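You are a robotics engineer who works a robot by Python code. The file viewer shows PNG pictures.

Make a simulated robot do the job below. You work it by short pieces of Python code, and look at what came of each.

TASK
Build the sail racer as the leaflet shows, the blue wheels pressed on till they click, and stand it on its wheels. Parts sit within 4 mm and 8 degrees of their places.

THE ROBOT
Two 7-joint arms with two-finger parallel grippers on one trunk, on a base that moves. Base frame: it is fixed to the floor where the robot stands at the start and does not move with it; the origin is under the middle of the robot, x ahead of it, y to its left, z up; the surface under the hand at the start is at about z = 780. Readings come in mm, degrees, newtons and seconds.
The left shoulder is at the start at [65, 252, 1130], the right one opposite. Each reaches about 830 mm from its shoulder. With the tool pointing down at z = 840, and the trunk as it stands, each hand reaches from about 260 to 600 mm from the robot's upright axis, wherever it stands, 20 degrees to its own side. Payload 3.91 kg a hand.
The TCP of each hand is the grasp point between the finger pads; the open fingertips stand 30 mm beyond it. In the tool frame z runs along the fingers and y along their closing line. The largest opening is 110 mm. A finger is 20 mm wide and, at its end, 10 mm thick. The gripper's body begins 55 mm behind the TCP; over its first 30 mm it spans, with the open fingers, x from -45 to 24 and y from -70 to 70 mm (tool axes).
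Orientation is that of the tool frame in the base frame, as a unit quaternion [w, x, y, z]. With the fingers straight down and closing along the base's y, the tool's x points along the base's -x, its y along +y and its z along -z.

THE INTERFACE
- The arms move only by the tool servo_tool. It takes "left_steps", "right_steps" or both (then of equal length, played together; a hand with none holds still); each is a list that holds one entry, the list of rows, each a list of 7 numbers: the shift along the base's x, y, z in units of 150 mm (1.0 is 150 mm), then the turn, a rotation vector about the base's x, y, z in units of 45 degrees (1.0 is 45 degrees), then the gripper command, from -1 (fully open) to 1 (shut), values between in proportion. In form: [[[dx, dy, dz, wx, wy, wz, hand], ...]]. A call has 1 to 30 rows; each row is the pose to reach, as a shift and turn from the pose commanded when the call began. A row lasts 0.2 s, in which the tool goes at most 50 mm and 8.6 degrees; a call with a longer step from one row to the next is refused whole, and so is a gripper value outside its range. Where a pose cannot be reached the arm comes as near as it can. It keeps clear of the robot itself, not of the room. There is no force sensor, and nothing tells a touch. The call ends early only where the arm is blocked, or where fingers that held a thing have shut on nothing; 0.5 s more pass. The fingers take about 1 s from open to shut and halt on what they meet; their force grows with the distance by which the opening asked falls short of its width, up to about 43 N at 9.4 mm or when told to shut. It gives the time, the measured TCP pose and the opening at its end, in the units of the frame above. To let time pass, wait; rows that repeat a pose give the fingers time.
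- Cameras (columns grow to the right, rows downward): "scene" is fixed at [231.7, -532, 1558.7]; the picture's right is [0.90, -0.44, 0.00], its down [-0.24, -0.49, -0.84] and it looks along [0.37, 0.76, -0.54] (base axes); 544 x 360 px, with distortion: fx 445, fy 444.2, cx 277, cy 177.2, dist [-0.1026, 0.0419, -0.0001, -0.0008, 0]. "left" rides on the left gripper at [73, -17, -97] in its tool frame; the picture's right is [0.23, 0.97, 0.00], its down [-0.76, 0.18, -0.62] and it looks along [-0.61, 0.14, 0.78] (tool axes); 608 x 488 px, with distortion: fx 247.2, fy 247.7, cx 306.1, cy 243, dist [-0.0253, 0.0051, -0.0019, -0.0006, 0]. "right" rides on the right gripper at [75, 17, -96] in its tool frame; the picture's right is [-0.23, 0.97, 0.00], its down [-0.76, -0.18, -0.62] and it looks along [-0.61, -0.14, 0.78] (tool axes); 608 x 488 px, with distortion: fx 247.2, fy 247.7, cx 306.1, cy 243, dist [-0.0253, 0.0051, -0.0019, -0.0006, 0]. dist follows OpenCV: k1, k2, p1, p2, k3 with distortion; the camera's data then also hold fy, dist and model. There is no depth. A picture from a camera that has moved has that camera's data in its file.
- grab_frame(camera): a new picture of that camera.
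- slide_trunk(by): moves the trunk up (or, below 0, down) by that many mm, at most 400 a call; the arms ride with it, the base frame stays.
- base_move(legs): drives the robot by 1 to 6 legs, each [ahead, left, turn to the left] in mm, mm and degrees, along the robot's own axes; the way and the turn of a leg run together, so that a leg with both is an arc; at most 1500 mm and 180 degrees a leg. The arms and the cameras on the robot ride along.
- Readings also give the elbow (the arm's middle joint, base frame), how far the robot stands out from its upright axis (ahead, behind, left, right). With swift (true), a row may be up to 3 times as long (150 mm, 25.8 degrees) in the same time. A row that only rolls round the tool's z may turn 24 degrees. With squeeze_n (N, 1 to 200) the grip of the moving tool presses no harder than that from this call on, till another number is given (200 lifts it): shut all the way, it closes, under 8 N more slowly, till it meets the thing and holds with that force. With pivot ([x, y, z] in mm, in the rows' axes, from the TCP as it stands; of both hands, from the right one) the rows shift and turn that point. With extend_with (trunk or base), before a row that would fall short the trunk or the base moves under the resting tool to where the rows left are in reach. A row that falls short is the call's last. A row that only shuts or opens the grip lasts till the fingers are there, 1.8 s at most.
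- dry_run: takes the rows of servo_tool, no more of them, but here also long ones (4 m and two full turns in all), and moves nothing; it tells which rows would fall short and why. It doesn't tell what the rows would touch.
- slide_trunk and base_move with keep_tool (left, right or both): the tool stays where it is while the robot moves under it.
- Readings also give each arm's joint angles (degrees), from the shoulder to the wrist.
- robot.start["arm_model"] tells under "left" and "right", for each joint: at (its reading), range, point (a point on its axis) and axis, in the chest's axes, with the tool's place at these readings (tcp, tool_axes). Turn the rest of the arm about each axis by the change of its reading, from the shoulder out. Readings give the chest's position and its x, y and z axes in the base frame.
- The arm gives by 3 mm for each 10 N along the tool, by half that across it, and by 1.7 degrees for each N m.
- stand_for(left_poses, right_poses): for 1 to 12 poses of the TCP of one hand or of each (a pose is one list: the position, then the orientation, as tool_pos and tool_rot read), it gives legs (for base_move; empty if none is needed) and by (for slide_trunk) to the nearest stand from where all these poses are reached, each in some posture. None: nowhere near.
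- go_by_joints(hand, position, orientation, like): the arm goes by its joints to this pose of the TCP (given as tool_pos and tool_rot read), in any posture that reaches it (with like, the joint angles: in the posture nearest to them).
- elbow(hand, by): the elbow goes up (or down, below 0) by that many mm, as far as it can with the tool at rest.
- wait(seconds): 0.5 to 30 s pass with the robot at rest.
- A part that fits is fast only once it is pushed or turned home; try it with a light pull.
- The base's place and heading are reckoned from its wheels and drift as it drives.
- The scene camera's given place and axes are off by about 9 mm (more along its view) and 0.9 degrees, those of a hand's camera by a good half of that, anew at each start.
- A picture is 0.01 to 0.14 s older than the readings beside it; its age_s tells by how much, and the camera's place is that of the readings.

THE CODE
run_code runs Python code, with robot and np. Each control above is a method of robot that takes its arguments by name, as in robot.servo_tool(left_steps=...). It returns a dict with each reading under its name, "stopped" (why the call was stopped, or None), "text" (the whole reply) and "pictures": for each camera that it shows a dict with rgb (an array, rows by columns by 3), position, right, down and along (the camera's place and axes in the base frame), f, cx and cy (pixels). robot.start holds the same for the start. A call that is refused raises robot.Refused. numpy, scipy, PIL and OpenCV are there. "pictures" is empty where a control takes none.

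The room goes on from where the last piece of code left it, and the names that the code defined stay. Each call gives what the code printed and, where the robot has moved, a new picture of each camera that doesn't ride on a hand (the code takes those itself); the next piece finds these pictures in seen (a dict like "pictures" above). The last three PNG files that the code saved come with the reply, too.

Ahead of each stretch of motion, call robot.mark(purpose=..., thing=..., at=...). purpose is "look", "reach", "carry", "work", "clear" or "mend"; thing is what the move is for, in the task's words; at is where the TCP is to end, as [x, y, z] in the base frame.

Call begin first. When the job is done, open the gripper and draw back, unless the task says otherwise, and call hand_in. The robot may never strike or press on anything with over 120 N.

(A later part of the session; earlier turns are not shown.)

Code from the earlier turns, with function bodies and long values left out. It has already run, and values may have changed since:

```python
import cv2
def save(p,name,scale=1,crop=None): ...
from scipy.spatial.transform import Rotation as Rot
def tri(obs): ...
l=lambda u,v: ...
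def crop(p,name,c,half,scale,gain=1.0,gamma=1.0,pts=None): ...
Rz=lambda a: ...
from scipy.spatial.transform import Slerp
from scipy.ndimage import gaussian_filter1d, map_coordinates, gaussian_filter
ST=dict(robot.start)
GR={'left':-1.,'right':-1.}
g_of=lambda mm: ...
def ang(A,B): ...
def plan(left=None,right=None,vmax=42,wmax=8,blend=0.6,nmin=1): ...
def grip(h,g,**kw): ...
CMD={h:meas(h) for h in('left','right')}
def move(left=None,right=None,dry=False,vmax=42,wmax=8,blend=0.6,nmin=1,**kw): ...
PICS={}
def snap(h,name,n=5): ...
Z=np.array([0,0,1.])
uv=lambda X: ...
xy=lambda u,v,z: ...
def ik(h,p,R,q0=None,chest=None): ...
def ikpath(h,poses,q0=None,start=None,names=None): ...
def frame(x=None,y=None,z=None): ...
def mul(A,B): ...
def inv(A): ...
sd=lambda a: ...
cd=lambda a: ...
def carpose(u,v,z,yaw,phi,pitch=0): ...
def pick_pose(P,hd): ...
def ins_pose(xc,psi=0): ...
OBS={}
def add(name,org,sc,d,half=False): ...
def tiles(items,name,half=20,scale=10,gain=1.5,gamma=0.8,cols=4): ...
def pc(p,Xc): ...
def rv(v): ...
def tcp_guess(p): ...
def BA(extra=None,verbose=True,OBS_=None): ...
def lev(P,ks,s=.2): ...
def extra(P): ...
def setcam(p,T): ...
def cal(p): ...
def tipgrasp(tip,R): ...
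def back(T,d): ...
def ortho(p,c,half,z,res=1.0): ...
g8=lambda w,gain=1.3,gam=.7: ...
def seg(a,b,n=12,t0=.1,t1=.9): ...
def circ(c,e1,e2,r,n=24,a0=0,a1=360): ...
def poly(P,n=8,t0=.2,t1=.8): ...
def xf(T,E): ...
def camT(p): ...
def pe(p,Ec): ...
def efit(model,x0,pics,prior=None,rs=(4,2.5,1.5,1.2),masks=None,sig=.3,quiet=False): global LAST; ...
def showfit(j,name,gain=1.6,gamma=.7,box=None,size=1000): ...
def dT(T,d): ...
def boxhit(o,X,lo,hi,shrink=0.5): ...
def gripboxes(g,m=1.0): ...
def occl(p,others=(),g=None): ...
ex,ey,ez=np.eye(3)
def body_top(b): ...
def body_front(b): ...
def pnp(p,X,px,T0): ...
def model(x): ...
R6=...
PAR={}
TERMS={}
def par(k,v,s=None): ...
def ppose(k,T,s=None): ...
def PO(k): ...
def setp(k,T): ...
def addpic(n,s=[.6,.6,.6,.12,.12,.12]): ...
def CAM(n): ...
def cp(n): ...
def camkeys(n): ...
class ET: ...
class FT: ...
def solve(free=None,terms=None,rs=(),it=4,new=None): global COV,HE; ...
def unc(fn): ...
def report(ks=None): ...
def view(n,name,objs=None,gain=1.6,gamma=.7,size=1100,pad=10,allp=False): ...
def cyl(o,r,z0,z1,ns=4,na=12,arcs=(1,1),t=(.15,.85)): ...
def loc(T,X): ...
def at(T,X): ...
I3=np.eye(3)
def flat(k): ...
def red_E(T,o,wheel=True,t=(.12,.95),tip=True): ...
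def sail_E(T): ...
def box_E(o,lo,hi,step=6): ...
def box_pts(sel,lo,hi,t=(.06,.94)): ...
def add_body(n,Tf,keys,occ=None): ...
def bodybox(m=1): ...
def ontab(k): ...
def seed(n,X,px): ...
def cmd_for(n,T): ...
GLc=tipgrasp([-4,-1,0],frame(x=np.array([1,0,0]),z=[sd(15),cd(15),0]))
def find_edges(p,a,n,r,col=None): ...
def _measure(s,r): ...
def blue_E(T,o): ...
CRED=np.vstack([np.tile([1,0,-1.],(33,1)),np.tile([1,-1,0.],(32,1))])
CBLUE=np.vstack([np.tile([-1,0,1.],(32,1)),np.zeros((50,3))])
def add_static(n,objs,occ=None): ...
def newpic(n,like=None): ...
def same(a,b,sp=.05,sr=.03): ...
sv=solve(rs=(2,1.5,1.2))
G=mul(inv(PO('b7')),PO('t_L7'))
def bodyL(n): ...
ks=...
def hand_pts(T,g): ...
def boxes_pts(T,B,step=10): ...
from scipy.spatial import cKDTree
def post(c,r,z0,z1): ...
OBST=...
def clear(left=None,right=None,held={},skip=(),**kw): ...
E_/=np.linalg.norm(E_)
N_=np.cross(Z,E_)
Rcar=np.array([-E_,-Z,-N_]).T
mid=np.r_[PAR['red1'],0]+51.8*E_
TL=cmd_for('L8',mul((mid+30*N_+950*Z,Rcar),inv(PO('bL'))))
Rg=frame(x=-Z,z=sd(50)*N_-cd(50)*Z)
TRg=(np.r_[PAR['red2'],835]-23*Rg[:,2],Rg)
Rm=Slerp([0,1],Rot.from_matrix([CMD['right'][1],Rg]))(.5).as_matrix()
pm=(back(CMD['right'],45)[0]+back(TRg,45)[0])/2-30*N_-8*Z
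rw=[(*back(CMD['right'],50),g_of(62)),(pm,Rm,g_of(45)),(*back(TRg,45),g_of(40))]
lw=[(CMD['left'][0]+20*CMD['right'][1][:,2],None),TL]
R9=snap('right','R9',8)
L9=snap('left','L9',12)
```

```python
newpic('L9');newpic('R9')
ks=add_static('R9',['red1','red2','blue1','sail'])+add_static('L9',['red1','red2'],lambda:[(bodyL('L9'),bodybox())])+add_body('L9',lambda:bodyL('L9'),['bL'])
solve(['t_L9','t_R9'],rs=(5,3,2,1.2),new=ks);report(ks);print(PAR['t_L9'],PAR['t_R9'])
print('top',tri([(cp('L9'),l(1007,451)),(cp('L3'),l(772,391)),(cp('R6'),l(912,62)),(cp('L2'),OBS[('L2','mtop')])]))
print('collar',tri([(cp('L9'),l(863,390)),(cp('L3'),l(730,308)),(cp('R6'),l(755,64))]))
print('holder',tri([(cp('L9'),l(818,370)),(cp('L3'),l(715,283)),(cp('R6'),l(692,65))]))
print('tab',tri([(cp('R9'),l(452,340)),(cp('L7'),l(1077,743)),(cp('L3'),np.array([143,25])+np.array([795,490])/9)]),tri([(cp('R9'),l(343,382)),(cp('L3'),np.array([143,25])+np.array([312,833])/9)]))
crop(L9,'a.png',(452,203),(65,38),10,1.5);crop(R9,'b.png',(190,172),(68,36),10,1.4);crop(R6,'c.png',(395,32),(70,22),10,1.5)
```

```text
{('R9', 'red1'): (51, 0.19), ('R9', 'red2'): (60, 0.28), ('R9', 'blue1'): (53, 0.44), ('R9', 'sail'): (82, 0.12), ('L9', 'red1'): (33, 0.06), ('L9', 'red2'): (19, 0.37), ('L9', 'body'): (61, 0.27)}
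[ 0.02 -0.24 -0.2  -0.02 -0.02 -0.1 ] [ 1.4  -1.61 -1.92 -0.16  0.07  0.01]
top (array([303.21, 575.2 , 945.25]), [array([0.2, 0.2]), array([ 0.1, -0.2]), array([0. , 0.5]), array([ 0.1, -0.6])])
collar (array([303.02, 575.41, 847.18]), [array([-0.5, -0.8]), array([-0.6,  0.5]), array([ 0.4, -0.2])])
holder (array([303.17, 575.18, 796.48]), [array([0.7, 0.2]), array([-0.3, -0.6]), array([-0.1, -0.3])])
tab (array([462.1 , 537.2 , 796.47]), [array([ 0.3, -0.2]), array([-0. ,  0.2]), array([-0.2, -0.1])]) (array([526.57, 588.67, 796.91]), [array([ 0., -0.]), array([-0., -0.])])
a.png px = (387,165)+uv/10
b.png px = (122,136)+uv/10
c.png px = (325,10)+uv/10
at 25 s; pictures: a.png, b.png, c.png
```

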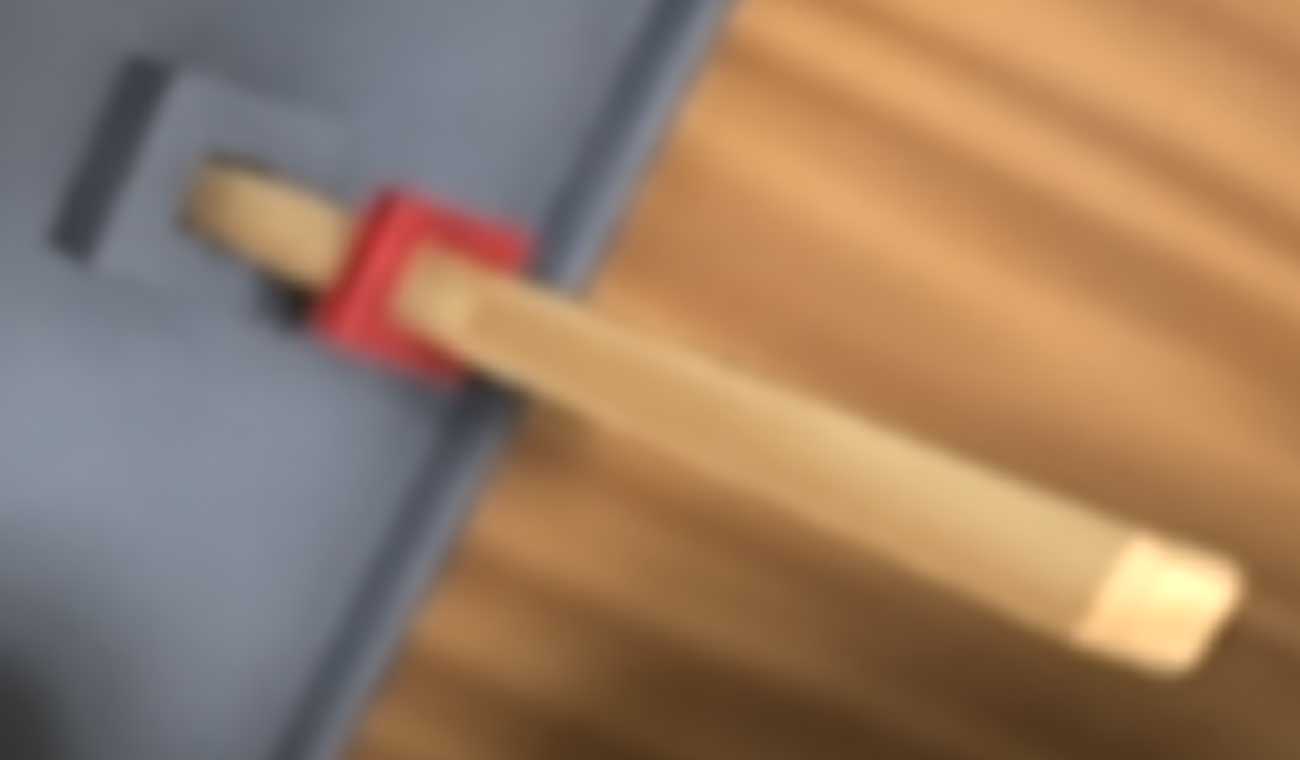

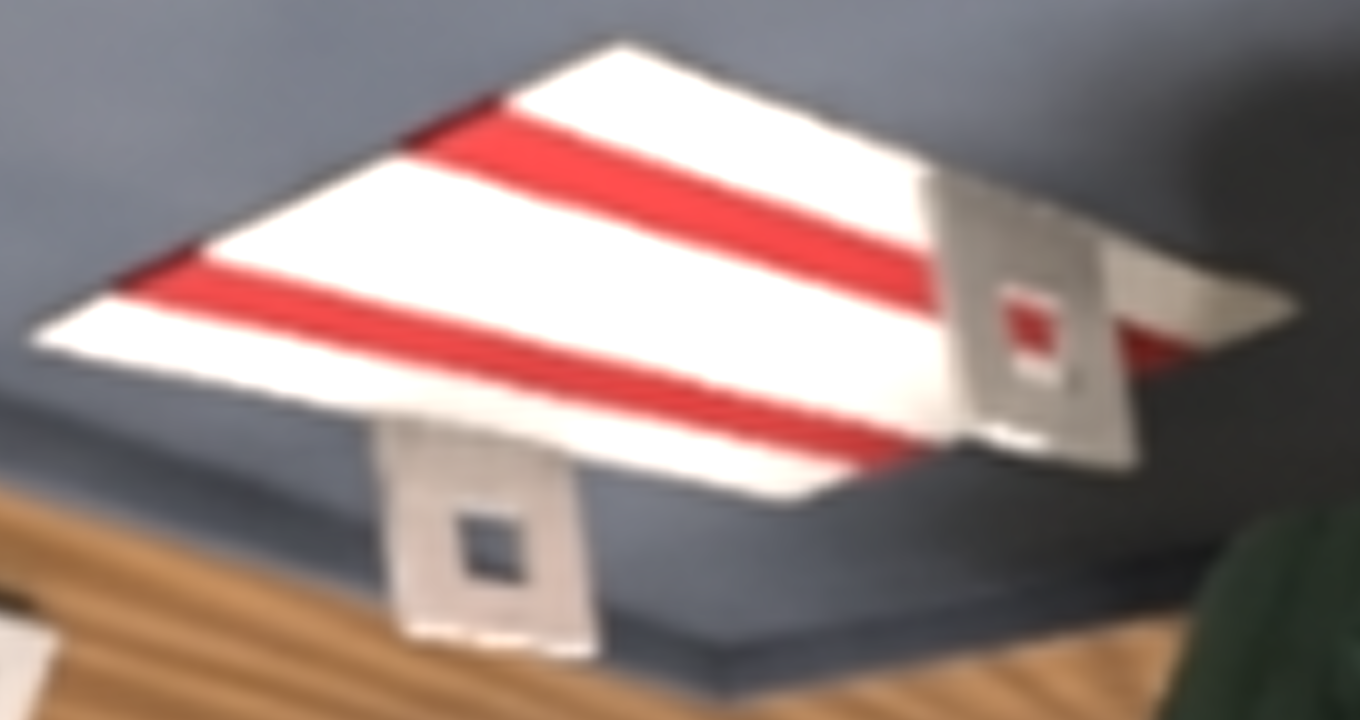

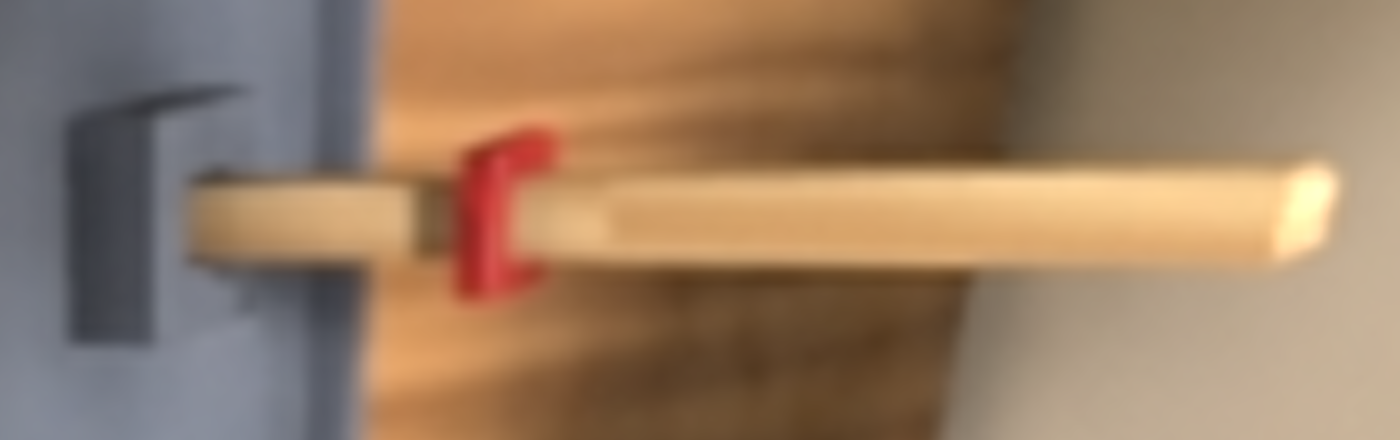

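```python
par('mast',[8,15,96.5,100.5]);ppose('mastp',(np.array([303.2,575.2,945.2]),Rz(19.4)),[50,50,50,2,2,10])
def mast_fn(Tf,o,low=147):
    o=loc(Tf(),o);a,c,c0,c1=PAR['mast'];s1=box_E(o,[-a/2,-a/2,-c0+2],[a/2,a/2,0],5);s2=box_E(o,[-c/2,-c/2,-c1],[c/2,c/2,-c0],2.5)
    def sil(sel,lo,hi): return [e for e in sel if min((o[e[1]]-hi[e[1]]) if e[3] else (lo[e[1]]-o[e[1]]),(o[e[2]]-hi[e[2]]) if e[4] else (lo[e[2]]-o[e[2]]))<=0]
    def allsel(lo,hi,step): return [(a_,(a_+1)%3,(a_+2)%3,i,j,max(3,int((hi[a_]-lo[a_])/step))) for a_ in range(3) for i in(0,1) for j in(0,1) if max((o[(a_+1)%3]-hi[(a_+1)%3]) if i else (lo[(a_+1)%3]-o[(a_+1)%3]),(o[(a_+2)%3]-hi[(a_+2)%3]) if j else (lo[(a_+2)%3]-o[(a_+2)%3]))>0]
    lo,hi=[-a/2,-a/2,-low],[a/2,a/2,0];s1=[e for e in sil(allsel(lo,hi,3),lo,hi) if e[0]==2 or (e[1]==2 and e[3]) or (e[2]==2 and e[4])]
    lo2,hi2=[-c/2,-c/2,-c1],[c/2,c/2,-c0];s2=sil(allsel(lo2,hi2,2),lo2,hi2)
    def E0():
        a,c,c0,c1=PAR['mast']
        return np.vstack([box_pts([e for e in s1 if e[0]==2],[-a/2,-a/2,-low],[a/2,a/2,0],(.02,.98)),box_pts([e for e in s1 if e[0]!=2],[-a/2,-a/2,-low],[a/2,a/2,0],(.25,.75))]),box_pts(s2,[-c/2,-c/2,-c1],[c/2,c/2,-c0],(.15,.85))
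    A,B=E0();k1=~boxhit(o,A[:,:3],np.array(lo2)-.8,np.array(hi2)+.8);k2=~boxhit(o,B[:,:3],np.array(lo)-.8,np.array(hi)+.8)
    def fn():
        A,B=E0();return xf(Tf(),np.vstack([A[k1],B[k2]]))
    return fn
def add_mast(n,occ=None,Tf=None,keys=['mastp'],low=147):
    TERMS[(n,'mast')]=ET(n,mast_fn(Tf or (lambda:PO('mastp')),CAM(n)[0],low),keys+['mast'],occ);return [(n,'mast')]
print(tri([(cp('L9'),l(944,283)),(cp('L3'),l(813,345)),(cp('L2'),l(537,178))]),tri([(cp('L6'),l(746,90)),(cp('L7'),l(768,101)),(cp('L0'),l(132,225))]),tri([(cp('L3'),l(388,403)),(cp('L2'),l(492,542))]))
par('tray',[222,601,19.4,441,322,788])
def tray_T(): t=PAR['tray'];return np.array([t[0],t[1],t[5]]),Rz(t[2])
def add_tray(n,occ=None):
    o=loc(tray_T(),CAM(n)[0]);w,d=PAR['tray'][3:5];use=[o[0]>5,o[1]>-w+5,o[0]<d-5,o[1]<-5]
    def fn():
        w,d=PAR['tray'][3:5];P=[[0,0,0],[0,-w,0],[d,-w,0],[d,0,0]]
        return xf(tray_T(),np.vstack([seg(P[i],P[(i+1)%4],40,.015,.985) for i in range(4) if use[i]]))
    t=ET(n,fn,['tray'],lambda:(occ() if occ else [])+[(PO('mastp'),[([-9,-9,-160],[9,9,2])])]);t.col=[1,0,-1];TERMS[(n,'tray')]=t;return [(n,'tray')]
OCC={'L0':None,'L2':None,'L3':None,'L6':lambda:[(PO('b6'),bodybox(2))],'L7':lambda:[(PO('b7'),bodybox(2))],'L8':lambda:[(bodyL('L8'),bodybox(2))],'L9':lambda:[(bodyL('L9'),bodybox(2)),(PO('t_R9'),gripboxes(41))],'R6':lambda:[(PO('b6'),bodybox(2))],'R7':lambda:[(PO('b7'),bodybox(2))],'R8':lambda:[(bodyL('L8'),bodybox(2))],'R9':None}
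ks=[]
for n,oc in OCC.items():
    ks+=add_tray(n,oc)
    if n not in('L6','L7','L8','R9'):ks+=add_mast(n,oc)
solve(['mast','mastp','tray'],rs=(4,3,2),new=ks)
sv=solve(rs=(2,1.5,1.2));report([k for k in TERMS if k[0] in('L9','R9') or k in ks])
for k in sv:print(k,PAR[k],sv[k])
view('R9','a.png',size=1600);view('L9','b.png',size=1500)
```

```text
(array([218.39, 605.93, 785.89]), [array([ 0.6, -0.3]), array([-0.3, -0.3]), array([0.1, 0.2])]) (array([366.55, 181.15, 790.53]), [array([-0.3, -0.1]), array([0.4, 0.3]), array([-0.2, -0.1])]) (array([523.22, 712.49, 784.68]), [array([-0.3,  0.4]), array([-0.1, -0.3])])
{('R9', 'red1'): (54, 0.19), ('R9', 'red2'): (60, 0.24), ('R9', 'blue1'): (51, 0.24), ('R9', 'sail'): (83, 0.13), ('L9', 'red1'): (33, 0.17), ('L9', 'red2'): (19, 0.43), ('L9', 'body'): (62, 0.21), ('L0', 'tray'): (57, 0.12), ('L0', 'mast'): (105, 0.28), ('L2', 'tray'): (24, 0.11), ('L2', 'mast'): (87, 0.15), ('L3', 'tray'): (62, 0.08), ('L3', 'mast'): (103, 0.18), ('L6', 'tray'): (30, 0.12), ('L7', 'tray'): (18, 0.14), ('L8', 'tray'): (18, 0.11), ('L9', 'tray'): (59, 0.08), ('L9', 'mast'): (117, 0.22), ('R6', 'tray'): (30, 0.12), ('R6', 'mast'): (123, 0.21), ('R7', 'tray'): (31, 0.07), ('R7', 'mast'): (124, 0.19), ('R8', 'tray'): (38, 0.12), ('R8', 'mast'): (123, 0.23), ('R9', 'tray'): (69, 0.14)}
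he_left [ 2.36  2.58 -4.18  0.09  0.    0.33] [0.19 0.18 0.36 0.05 0.06 0.06]
he_right [-11.94   0.49  -0.33   0.55  -0.4   -0.1 ] [0.18 0.2  0.37 0.06 0.06 0.06]
z0 [783.49] [0.42]
red [14.75 11.73  3.16 69.44] [0.03 0.12 0.02 0.17]
blue [15.56 12.67  2.63  6.24 13.31] [0.05 0.1  0.07 0.05 0.04]
sail [96.34 84.63  1.38 14.49 27.4 ] [0.16 0.19 0.13 0.08 0.08]
red1 [332.48 407.2 ] [0.23 0.24]
red2 [409.13 441.2 ] [0.24 0.25]
blue1 [377.4  500.27] [0.25 0.28]
blue2 [520.46 365.31] [0.33 0.27]
sailp [494.09 563.06  38.81] [0.34 0.37 0.09]
body [148.77  43.64  23.42  41.05  69.62  28.74  19.7    8.86 -25.87   9.39] [0.25 0.09 0.06 0.1  0.15 0.1  0.11 0.06 0.14 0.04]
holes [51.84 -4.07  3.54] [0.09 0.04 0.02]
ztab [780.35] [0.47]
fing [-0.55 -1.93] [0.08 0.35]
t_L0 [-0.6   2.7  -0.33 -0.14  0.04  0.22] [0.32 0.33 0.29 0.06 0.06 0.06]
t_L2 [-0.39 -0.62  0.05 -0.05 -0.08 -0.  ] [0.42 0.42 0.37 0.06 0.06 0.06]
t_L3 [ 0.87 -0.47  0.05 -0.08  0.02 -0.07] [0.32 0.33 0.27 0.07 0.07 0.06]
t_L6 [-0.51  0.45 -0.07  0.02  0.08  0.01] [0.27 0.34 0.26 0.06 0.06 0.05]
t_R2 [ 0.22 -0.08  0.12  0.04 -0.02 -0.01] [0.51 0.5  0.5  0.09 0.1  0.09]
t_R3 [-0.22  0.08 -0.39 -0.05 -0.11 -0.02] [0.51 0.5  0.36 0.1  0.1  0.1 ]
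t_R4 [-0.    0.    0.28  0.03 -0.09  0.  ] [0.6  0.6  0.35 0.08 0.09 0.12]
t_R5 [-0.    0.   -0.    0.01 -0.06  0.  ] [0.6  0.6  0.35 0.09 0.1  0.12]
t_R6 [ 0.31  0.19  0.33  0.08  0.07 -0.03] [0.27 0.31 0.29 0.06 0.06 0.06]
b0 [831.07 112.83 -68.2 ] [0.54 0.57 0.12]
b4 [844.12 130.8  -72.52] [0.62 0.65 0.15]
b5 [824.36 122.68 -67.45] [0.61 0.64 0.15]
b6 [ 0.65 -1.95  2.24 -0.76  0.66  0.59] [0.29 0.26 0.33 0.1  0.07 0.07]
t_L7 [-0.69  0.42  0.21 -0.04  0.03  0.04] [0.26 0.33 0.26 0.06 0.06 0.05]
t_R7 [0.02 0.29 0.34 0.07 0.03 0.02] [0.27 0.31 0.29 0.06 0.06 0.06]
b7 [-0.8   0.05  0.89  0.27  0.02  0.2 ] [0.29 0.26 0.33 0.1  0.07 0.07]
t_L8 [-0.61  0.62 -0.12  0.   -0.03  0.01] [0.26 0.33 0.25 0.06 0.06 0.05]
t_R8 [ 0.19  0.15 -0.01  0.05  0.02 -0.08] [0.27 0.31 0.29 0.06 0.06 0.06]
bL [ 0.01  0.51 -0.36 -0.71  0.1  -0.38] [0.18 0.11 0.33 0.12 0.08 0.08]
t_L9 [-0.07 -0.54  0.36  0.14  0.04 -0.05] [0.25 0.3  0.28 0.07 0.06 0.06]
t_R9 [ 0.95 -0.47 -0.91 -0.06  0.1   0.03] [0.27 0.3  0.33 0.06 0.06 0.07]
mast [ 7.94 16.07 99.   99.37] [0.04 0.12 0.34 0.24]
mastp [ 0.24  0.11  2.25  0.01  0.12 -2.62] [0.29 0.35 0.36 0.07 0.04 0.39]
tray [219.17 604.04  19.05 436.34 319.29 792.56] [0.37 0.43 0.06 0.71 0.46 0.43]
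a.png px = (6,0)+uv/3
b.png px = (58,0)+uv/3
at 25 s; pictures: a.png, b.png
```

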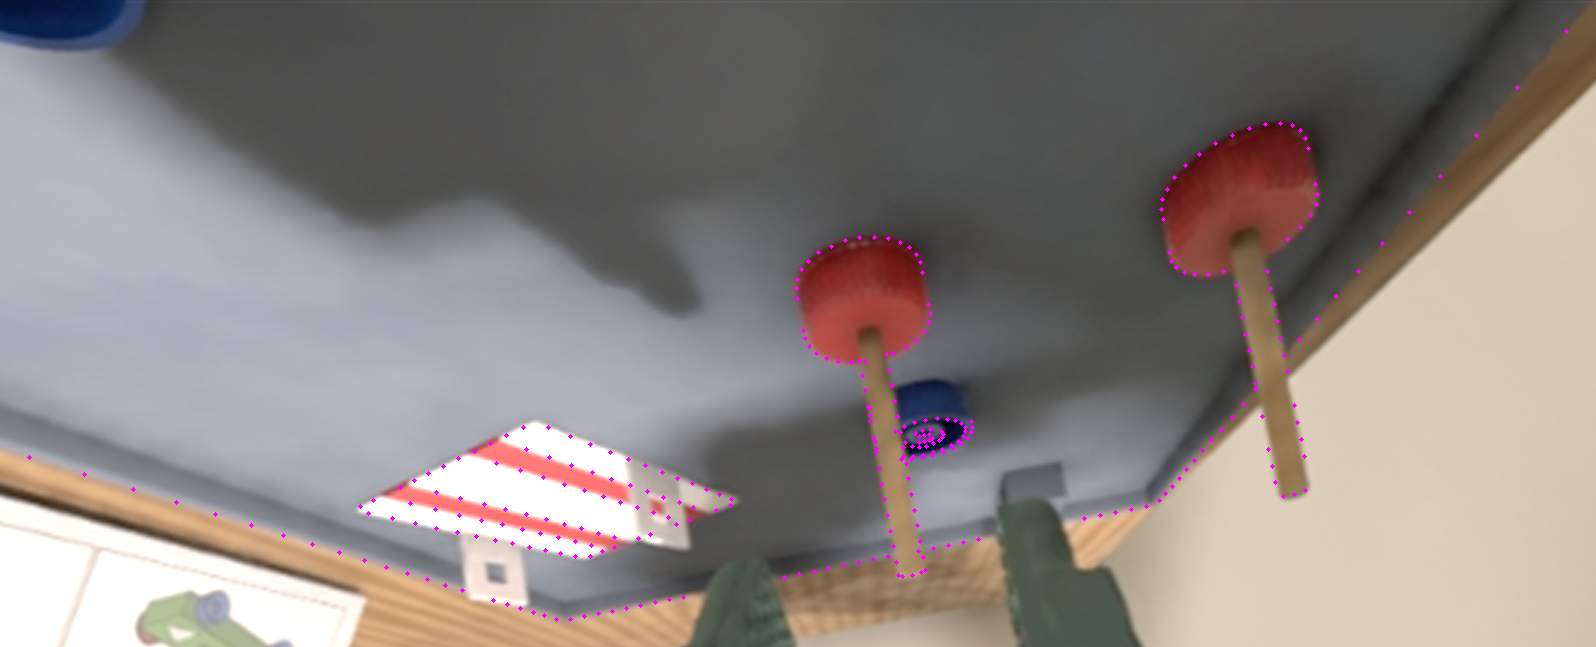

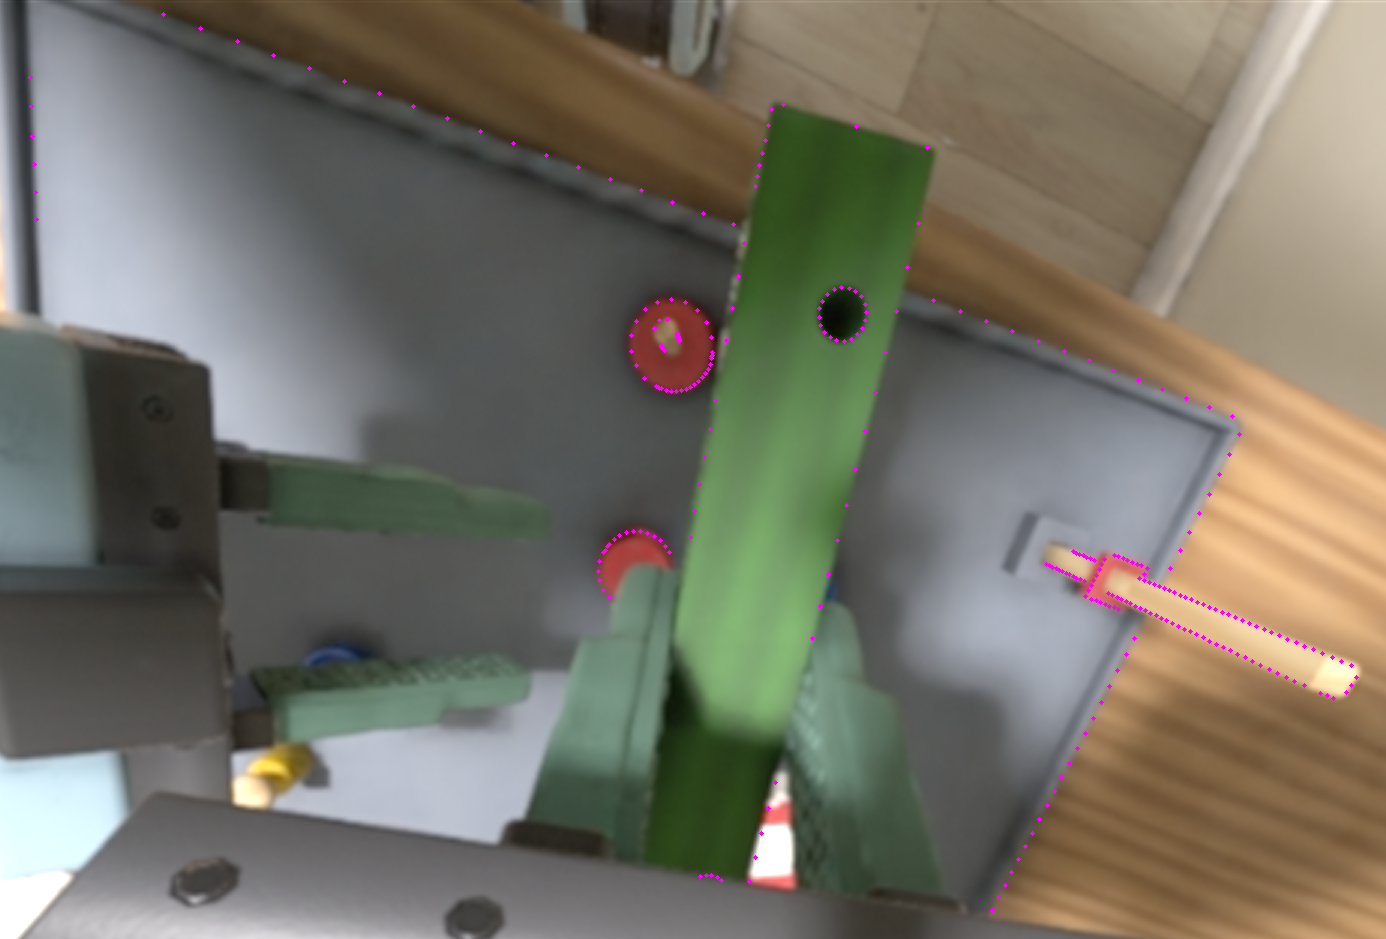

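```python
PAR['tray'][3]=448
for k,t in TERMS.items():
    if k[1]=='tray':t.sig=.7
    if k[1]=='mast':t.sig=.6
    if k[1][:4]=='blue':t.sig=.5
PAR['mast'][2:]=[98.5,101];
sv=solve(rs=(2.5,1.5,1.2))
for k in('he_left','he_right','z0','red','red1','red2','holes','body','tray','mast','mastp','bL','t_R9','t_L9'):print(k,PAR[k],sv[k])
E_=np.r_[PAR['red2']-PAR['red1'],0];print(np.linalg.norm(E_));E_/=np.linalg.norm(E_);N_=np.cross(Z,E_)
Rg=frame(x=-Z,z=sd(50)*N_-cd(50)*Z)
TRg=(np.r_[PAR['red2'],830]-21*Rg[:,2],Rg)
T=cmd_for('R9',TRg)
robot.mark(purpose='reach',thing='axle with red wheel',at=T[0].tolist())
r=move(right=[(*T,g_of(24))],vmax=14)
R10=snap('right','R10',8);newpic('R10','R9');ks=add_static('R10',['red1','red2','sail'])+add_tray('R10')
solve(['t_R10'],rs=(5,3,2,1.2),new=ks);report(ks);print(PAR['t_R10'],'axle in tool',loc(PO('t_R10'),np.r_[PAR['red2'],830]),PO('t_R10')[1].T@Z,'act-cmd',PO('t_R10')[0]-CMD['right'][0],PO('t_R9')[0]-R9['cmd']['right'][0])
view('R10','a.png',size=1400)
```

```text
he_left [ 2.27  2.66 -4.18  0.11  0.04  0.34] [0.2  0.18 0.36 0.05 0.06 0.06]
he_right [-11.98   0.58  -0.32   0.57  -0.39  -0.07] [0.19 0.2  0.37 0.06 0.06 0.06]
z0 [783.59] [0.43]
red [14.75 11.68  3.15 69.41] [0.03 0.12 0.02 0.17]
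red1 [332.48 407.11] [0.23 0.24]
red2 [409.11 441.08] [0.24 0.25]
holes [51.83 -4.06  3.54] [0.09 0.04 0.02]
body [148.7   43.63  23.4   41.02  69.58  28.73  19.68   8.85 -25.88   9.38] [0.25 0.09 0.07 0.11 0.15 0.11 0.11 0.06 0.14 0.04]
tray [219.26 603.78  19.06 448.66 319.17 792.59] [0.41 0.47 0.06 0.64 0.53 0.46]
mast [ 7.91 16.07 99.14 99.46] [0.07 0.2  0.53 0.34]
mastp [ 0.37  0.05  2.36 -0.02  0.14 -2.65] [0.31 0.37 0.41 0.11 0.06 0.62]
bL [ 0.01  0.53 -0.37 -0.69  0.17 -0.38] [0.19 0.11 0.34 0.12 0.09 0.08]
t_R9 [ 0.83 -0.57 -0.88 -0.04  0.06  0.01] [0.28 0.3  0.34 0.06 0.06 0.07]
t_L9 [-0.04 -0.2   0.63  0.    0.03 -0.06] [0.28 0.31 0.29 0.07 0.07 0.06]
83.82813941171312
right rows 6 cmd [414.44 427.23 843.27] meas-cmd [ 1.56 -0.13  0.43] [0.12 0.37 0.15]
right [416.0, 427.1, 843.7] [-0.229, 0.76, -0.493, -0.355] gap 25.7 q [100.5, 4.3, -99.5, 89.9, 81.1, -30.0, -10.5] elb [543.5, 0.1, 1027.7]
R10 camtcp-cmd [-0.51  0.25 -0.66] [14. 14. 13.] fk-cmd [ 1.5   1.01 -0.34]
{('R10', 'red1'): (37, 0.27), ('R10', 'red2'): (49, 0.32), ('R10', 'sail'): (79, 0.13), ('R10', 'tray'): (55, 0.25)}
[ 1.19  0.13 -1.14  0.03  0.06  0.03] axle in tool [-0.66  0.84 19.48] [-0.77  0.   -0.64] act-cmd [ 1.72  0.19 -1.26] [ 1.19 -0.85  0.23]
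a.png px = (7,36)+uv/2
at 26 s; pictures: scene, a.png
```

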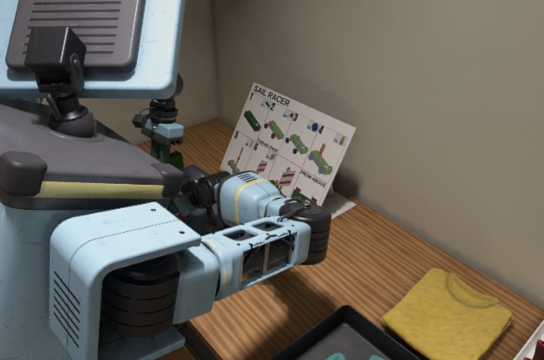

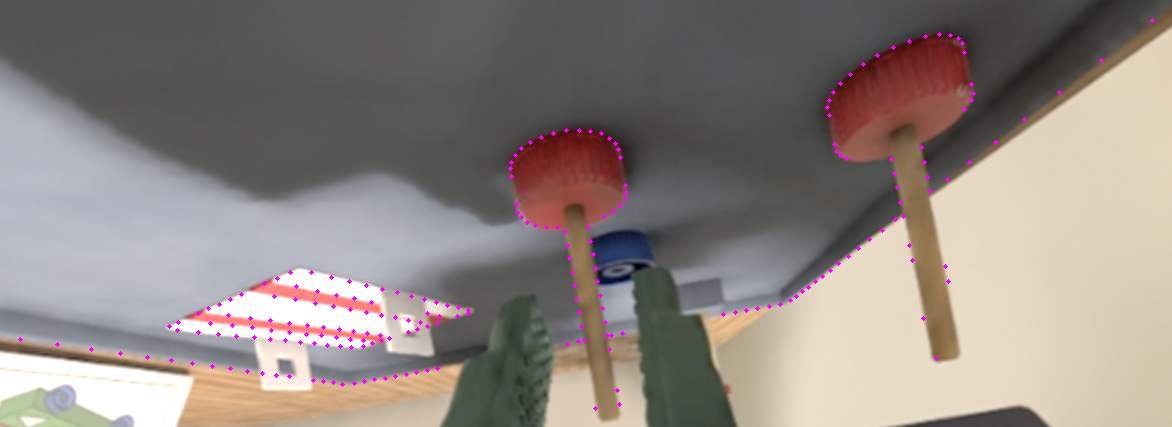

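```python
CRED[:33]=0
grip('right',1,squeeze_n=15)
R11=snap('right','R11',6)
p0=CMD['right'][0];tgt=p0+19.0*E_+3*Z
robot.mark(purpose='carry',thing='axle with red wheel',at=(tgt-3*Z).tolist())
r=move(right=[(p0+4*Z+2*E_,None),(tgt,None)],vmax=7)
R12=snap('right','R12',8)
def add_red(n,name,Tf,keys,occ=None,**kw):
    o=CAM(n)[0];t=ET(n,lambda:red_E(Tf(),o,**kw),keys+['red'],occ);t.col=CRED if not kw else None;TERMS[(n,name)]=t;return [(n,name)]
for n in('R11','R12'):
    newpic(n,'R10');ppose('ax'+n,mul(PO('t_'+n),mul(inv(PO('t_R10')),flat('red2'))),[2,2,2,2,2,.01])
    ks=add_static(n,['red1','sail'])+add_tray(n);solve(['t_'+n],rs=(5,3,2,1.2),new=ks)
    ks+=add_red(n,'ax',lambda n=n:PO('ax'+n),['ax'+n]);sv=solve(['t_'+n,'ax'+n],rs=(3,2,1.2),new=ks);report(ks)
    A=PO('ax'+n);d=A[0]-flat('red1')[0];print(n,'base rel',d@E_,d@N_,d[2],'tilt',np.degrees(A[1][:,2]@E_),np.degrees(A[1][:,2]@N_),sv['ax'+n],'act-cmd',PO('t_'+n)[0]-PICS[n]['cmd']['right'][0])
view('R12','a.png',objs=['red1','ax'],size=1400)
```

```text
right [416.1, 427.1, 843.7] [-0.229, 0.76, -0.493, -0.355] gap 5.2 q [100.4, 4.3, -99.5, 89.9, 81.1, -30.0, -10.5] elb [543.5, 0.1, 1027.7]
R11 camtcp-cmd [-0.37  0.26 -0.62] [16. 14. 12.] fk-cmd [ 1.03  0.79 -0.92]
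right rows 5 cmd [431.81 434.93 846.27] meas-cmd [ 2.39 -0.03 -1.47] [0.12 0.37 0.15]
right [434.2, 434.9, 844.8] [-0.229, 0.76, -0.493, -0.355] gap 5.2 q [100.8, 3.6, -98.6, 85.9, 87.5, -30.6, -17.4] elb [545.0, 2.7, 1031.8]
R12 camtcp-cmd [ 1.17  1.07 -0.65] [18. 18. 11.] fk-cmd [ 1.46  1.   -0.49]
{('R11', 'red1'): (54, 0.41), ('R11', 'sail'): (78, 0.12), ('R11', 'tray'): (55, 0.2), ('R11', 'ax'): (38, 0.23)}
R11 base rel 85.19596746852595 -0.1327144038304018 0.5878850194918641 tilt -0.08942218809079903 -2.1376396438370806 [0.19 0.5  0.25 0.49 0.28 0.01] act-cmd [ 2.07  0.1  -1.19]
{('R12', 'red1'): (54, 0.43), ('R12', 'sail'): (81, 0.11), ('R12', 'tray'): (53, 0.15), ('R12', 'ax'): (38, 0.26)}
R12 base rel 104.53524517970698 -0.6864920107098679 3.4555811147890836 tilt 0.20682467647117228 -2.4770329854979534 [0.21 0.51 0.26 0.5  0.3  0.01] act-cmd [ 2.59  0.06 -1.38]
a.png px = (250,25)+uv/4
at 30 s; pictures: scene, a.png
```

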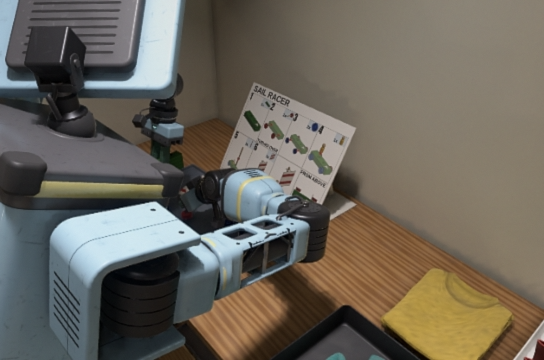

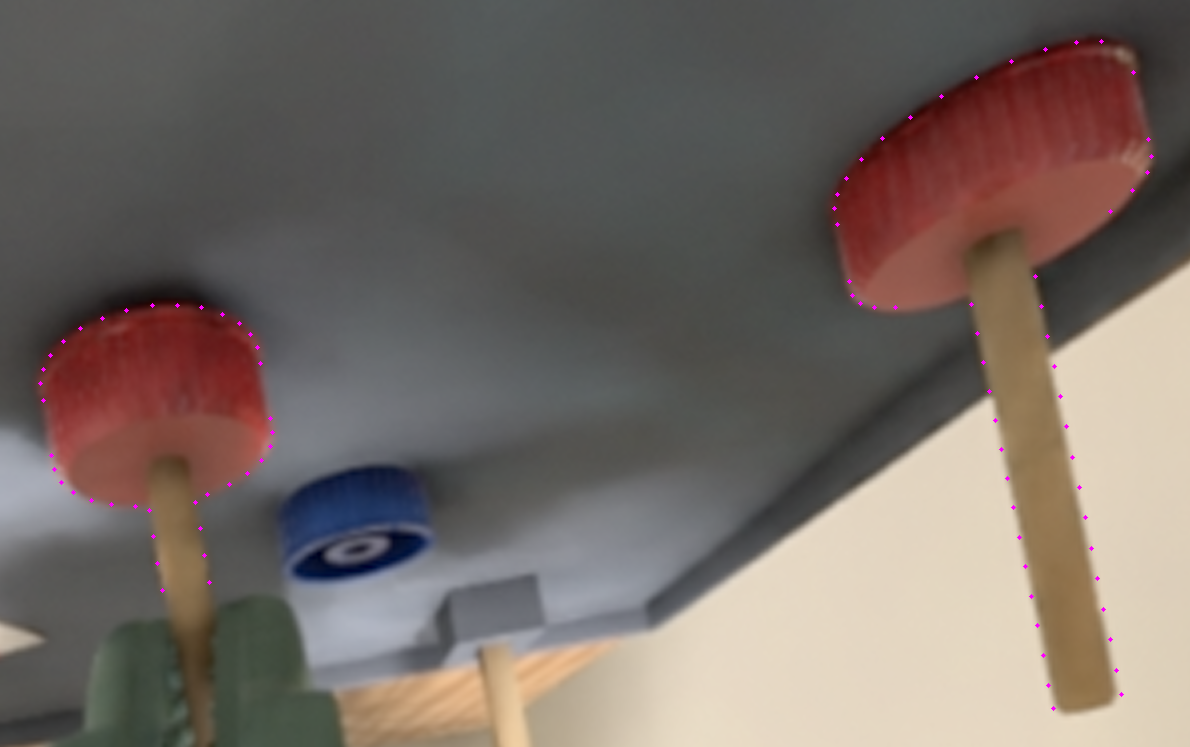

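```python
from scipy.ndimage import spline_filter
def find_edges(p,a,n,r,col=None):
    if 'spl' not in p: p['spl']=[spline_filter((p['f32'][...,c].astype(float)/255)**2.2,3) for c in range(3)]
    s_=np.arange(-r-2,r+2.01,.2);t=np.stack([n[:,1],-n[:,0]],1)
    Q=a[:,None,None]+s_[None,:,None,None]*n[:,None,None]+np.array([-1,-.5,0,.5,1])[None,None,:,None]*t[:,None,None]
    I=np.stack([map_coordinates(p['spl'][c],[Q[...,1],Q[...,0]],order=3,prefilter=False,mode='nearest').mean(2) for c in range(3)],-1)
    m=np.maximum(I.mean((1,2)),1e-3);I=I*(255/2.2*m**(1/2.2-1))[:,None,None]
    if col is not None:
        c=np.broadcast_to(np.array(col,float),(len(a),3));use=np.abs(c).sum(1)>0;J=(I*c[:,None]).sum(2)
        I[use]=0;I[use,:,0]=J[use]
    G=np.linalg.norm(gaussian_filter1d(I,2.5,axis=1,order=1),axis=2)*5
    Gm=np.where((G>=np.roll(G,1,1))&(G>=np.roll(G,-1,1))&(np.abs(s_)<=r)[None],G*np.exp(-.5*(s_/r)**2),0)
    k=np.clip(Gm.argmax(1),1,len(s_)-2);i=np.arange(len(a));g0,g1,g2=G[i,k-1],G[i,k],G[i,k+1]
    off=s_[k]+.2*np.clip(.5*(g0-g2)/(g0-2*g1+g2-1e-9),-1,1)
    H_,W_=p['f32'].shape[:2];ok=(Gm.max(1)>0)&(a[:,0]>2)&(a[:,1]>2)&(a[:,0]<W_-3)&(a[:,1]<H_-3)
    return a+off[:,None]*n,np.clip((g1-1.5)/5,0,1)*ok
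def tor(o,R,b,zc,sgn,th):
    er=np.stack([np.cos(th),np.sin(th),0*th],1);P=(R-b)*er+zc*ez;d=o-P;dr=(d*er).sum(1);n=d[:,2:3]*er-dr[:,None]*ez;n/=np.linalg.norm(n,axis=1)[:,None]
    n*=np.sign((n*(er+sgn*ez)).sum(1))[:,None];return np.hstack([P+b*n,np.cross(ez,er)])
def wheel_E(o,R,t,b,na=18):
    az=np.arctan2(o[1],o[0]);al=np.arccos(min(.999,R/np.hypot(o[0],o[1])));far=np.linspace(az+al+.1,az+2*np.pi-al-.1,na);near=np.linspace(az-.92*al,az+.92*al,na)
    return np.vstack([cyl(o,R,0,t,3,0,(0,0),(.25,.75)),tor(o,R,b,b,-1,far if o[2]<0 else near),tor(o,R,b,t-b,1,far if o[2]>t else near)])
def red_E(T,o):
    rw,tw,ra,La,b=PAR['red'];o=loc(T,o)
    return xf(T,np.vstack([cyl(o,ra,tw,La,24,7,(0,1),(.1,.96)),wheel_E(o,rw,tw,b)]))
def blue_E(T,o):
    rw,tw,rh,rb,ri,b=PAR['blue'];o=loc(T,o)
    return xf(T,np.vstack([wheel_E(o,rw,tw,b),circ([0,0,tw],ex,ey,rh,10),circ([0,0,tw],ex,ey,rb,16),circ([0,0,tw],ex,ey,ri,24)]))
par('red',[14.9,11.8,2.95,69.4,1.]);par('blue',[15,12,2.9,6.2,13.3,.5])
CRED=np.vstack([np.zeros((55,3)),np.tile([1,-1,0.],(42,1))]);CBLUE=np.vstack([np.tile([-1,0,.7],(42,1)),np.zeros((50,3))])
for k,t in TERMS.items():
    if isinstance(t,ET):
        if k[1][:3]=='red' or k[1]=='ax':t.col=CRED
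        if k[1][:4]=='blue':t.col=CBLUE
        if k[1]=='tray':t.sig=.7
_as,_at,_am=add_static,add_tray,add_mast
def add_static(n,objs,occ=None):
    ks=_as(n,objs,occ)
    for k in ks:
        if k[1][:4]=='blue':TERMS[k].sig=.5
    return ks
def add_tray(n,occ=None): ks=_at(n,occ);TERMS[ks[0]].sig=.7;return ks
def add_mast(n,*a,**k): ks=_am(n,*a,**k);TERMS[ks[0]].sig=.5;return ks
add_static('R12',['blue1']);add_mast('R12')
PAR['mast'][2:]=[98,101]
sv=solve(rs=(2,1.5,1.2));report([k for k in TERMS if k[0] in('R9','R10','R11','R12','L9')])
for k in('he_left','he_right','z0','red','blue','red1','red2','holes','body','sail','tray','mast','mastp','bL'):print(k,PAR[k],sv[k])
for n in('R11','R12'):
    print(n,unc(lambda:np.r_[np.array([E_,N_,Z])@(PO('ax'+n)[0]-flat('red1')[0]),np.degrees(np.array([E_,N_])@PO('ax'+n)[1][:,2])]))
print(unc(lambda:np.linalg.norm(PAR['red2']-PAR['red1'])))
view('R12','a.png',objs=['red1','ax','blue1'],size=1400)
```

```text
{('R9', 'red1'): (95, 0.12), ('R9', 'red2'): (92, 0.17), ('R9', 'blue1'): (60, 0.29), ('R9', 'sail'): (81, 0.09), ('L9', 'red1'): (74, 0.25), ('L9', 'red2'): (16, 0.66), ('L9', 'body'): (58, 0.21), ('L9', 'tray'): (51, 0.23), ('L9', 'mast'): (117, 0.22), ('R9', 'tray'): (68, 0.18), ('R10', 'red1'): (92, 0.1), ('R10', 'red2'): (91, 0.25), ('R10', 'sail'): (79, 0.15), ('R10', 'tray'): (52, 0.15), ('R11', 'red1'): (93, 0.11), ('R11', 'sail'): (80, 0.15), ('R11', 'tray'): (54, 0.16), ('R11', 'ax'): (52, 0.2), ('R12', 'red1'): (92, 0.11), ('R12', 'sail'): (80, 0.12), ('R12', 'tray'): (52, 0.11), ('R12', 'ax'): (53, 0.19), ('R12', 'blue1'): (60, 0.3), ('R12', 'mast'): (86, 0.23)}
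he_left [ 2.2   2.66 -4.38  0.13  0.08  0.31] [0.19 0.18 0.34 0.05 0.06 0.06]
he_right [-11.88   0.66  -0.33   0.58  -0.43  -0.03] [0.16 0.18 0.32 0.05 0.05 0.05]
z0 [784.27] [0.32]
red [14.46 12.45  2.98 69.64  1.74] [0.03 0.16 0.01 0.13 0.18]
blue [15.17 12.46  2.96  6.03 13.38 -1.57] [0.06 0.12 0.09 0.07 0.05 0.28]
red1 [332.24 407.11] [0.2  0.22]
red2 [408.72 440.95] [0.2  0.22]
holes [51.88 -4.1   3.77] [0.09 0.04 0.02]
body [149.23  43.88  23.89  41.55  69.67  28.22  19.92   9.47 -25.8    9.68] [0.23 0.08 0.06 0.1  0.14 0.1  0.11 0.06 0.14 0.04]
sail [95.5  83.64  1.22 13.83 27.89] [0.14 0.16 0.12 0.07 0.07]
tray [220.04 603.69  18.97 448.11 317.64 793.6 ] [0.38 0.41 0.06 0.52 0.44 0.32]
mast [ 7.85 16.2  99.48 99.35] [0.06 0.18 0.42 0.3 ]
mastp [ 0.59 -0.68  3.12  0.12  0.29 -4.3 ] [0.27 0.33 0.36 0.11 0.06 0.53]
bL [-0.08  0.38 -0.25 -0.39  0.19 -0.34] [0.17 0.1  0.32 0.11 0.09 0.08]
R11 (array([84.52, -2.09,  1.26,  0.  , -2.53]), array([0.15, 0.47, 0.22, 0.21, 0.55]))
R12 (array([103.62,  -3.33,   4.4 ,   0.07,  -1.2 ]), array([0.17, 0.47, 0.23, 0.22, 0.49]))
(array([83.64]), array([0.1]))
a.png px = (250,27)+uv/4
at 30 s; pictures: a.png
```

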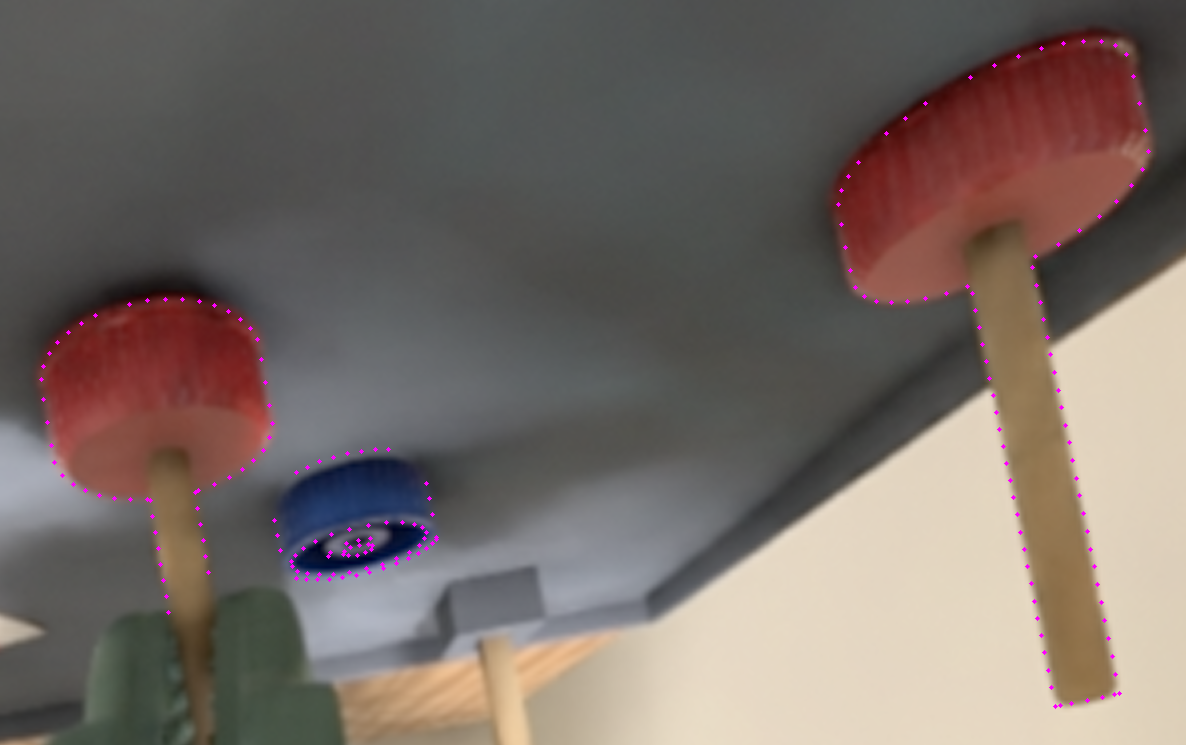

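```python
def blue_E(T,o):
    rw,tw,rh,rb,ri,b=PAR['blue'];o=loc(T,o)
    return xf(T,np.vstack([wheel_E(o,rw,tw,b,8)[:14],circ([0,0,tw],ex,ey,rh,14),circ([0,0,tw],ex,ey,rb,24),circ([0,0,tw],ex,ey,ri,36)]))
par('blue',[14.7,12,3,6.05,13.3,.7],[50,50,50,50,50,.01]);CBLUE=None
for k,t in TERMS.items():
    if isinstance(t,ET) and k[1][:4]=='blue':t.col=None;t.m=None
p0=CMD['right'][0]
r=move(right=[(p0-0.3*E_-3.2*Z,None)],vmax=4)
n='R13';R13=snap('right',n,8);newpic(n,'R12');par('red3',flat('red1')[0][:2]+103.8*E_[:2])
ks=add_static(n,['red1','sail','blue1'])+add_tray(n)+add_mast(n);solve(['t_'+n],rs=(5,3,2,1.2),new=ks)
ks+=add_static(n,['red3']);sv=solve(rs=(2,1.5,1.2));report(ks)
print(unc(lambda:np.array([E_,N_])@(flat('red3')[0]-flat('red1')[0])),2*PAR['holes'][0])
for n in('R10','R11','R12','R13'):print(n,np.array([E_,N_,Z])@(at(PO('t_'+n),[-.66,0,19.5])-flat('red1')[0]))
print(PAR['blue'])
view('R13','a.png',objs=['red1','red3','blue1'],size=1400)
```

```text
right rows 3 cmd [431.53 434.81 843.07] meas-cmd [ 2.37  0.89 -0.07] [0.12 0.37 0.15]
right [433.9, 435.7, 843.0] [-0.229, 0.76, -0.493, -0.355] gap 5.2 q [100.4, 3.6, -98.7, 85.7, 87.4, -30.5, -17.7] elb [543.6, 3.7, 1032.4]
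R13 camtcp-cmd [ 1.12 -0.19  1.19] [26. 15.  8.] fk-cmd [ 1.46  0.6  -0.85]
{('R13', 'red1'): (94, 0.12), ('R13', 'sail'): (80, 0.12), ('R13', 'blue1'): (71, 0.21), ('R13', 'tray'): (52, 0.12), ('R13', 'mast'): (83, 0.2), ('R13', 'red3'): (49, 0.49)}
(array([104.57,   0.47]), array([0.16, 0.19])) 103.659716821496
R10 [84.48  0.3  46.11]
R11 [84.59  0.31 46.16]
R12 [103.76   0.13  48.97]
R13 [104.01  -0.11  46.15]
[14.36 12.48  2.86  6.03 13.41  0.7 ]
a.png px = (251,34)+uv/4
at 31 s; pictures: scene, a.png
```

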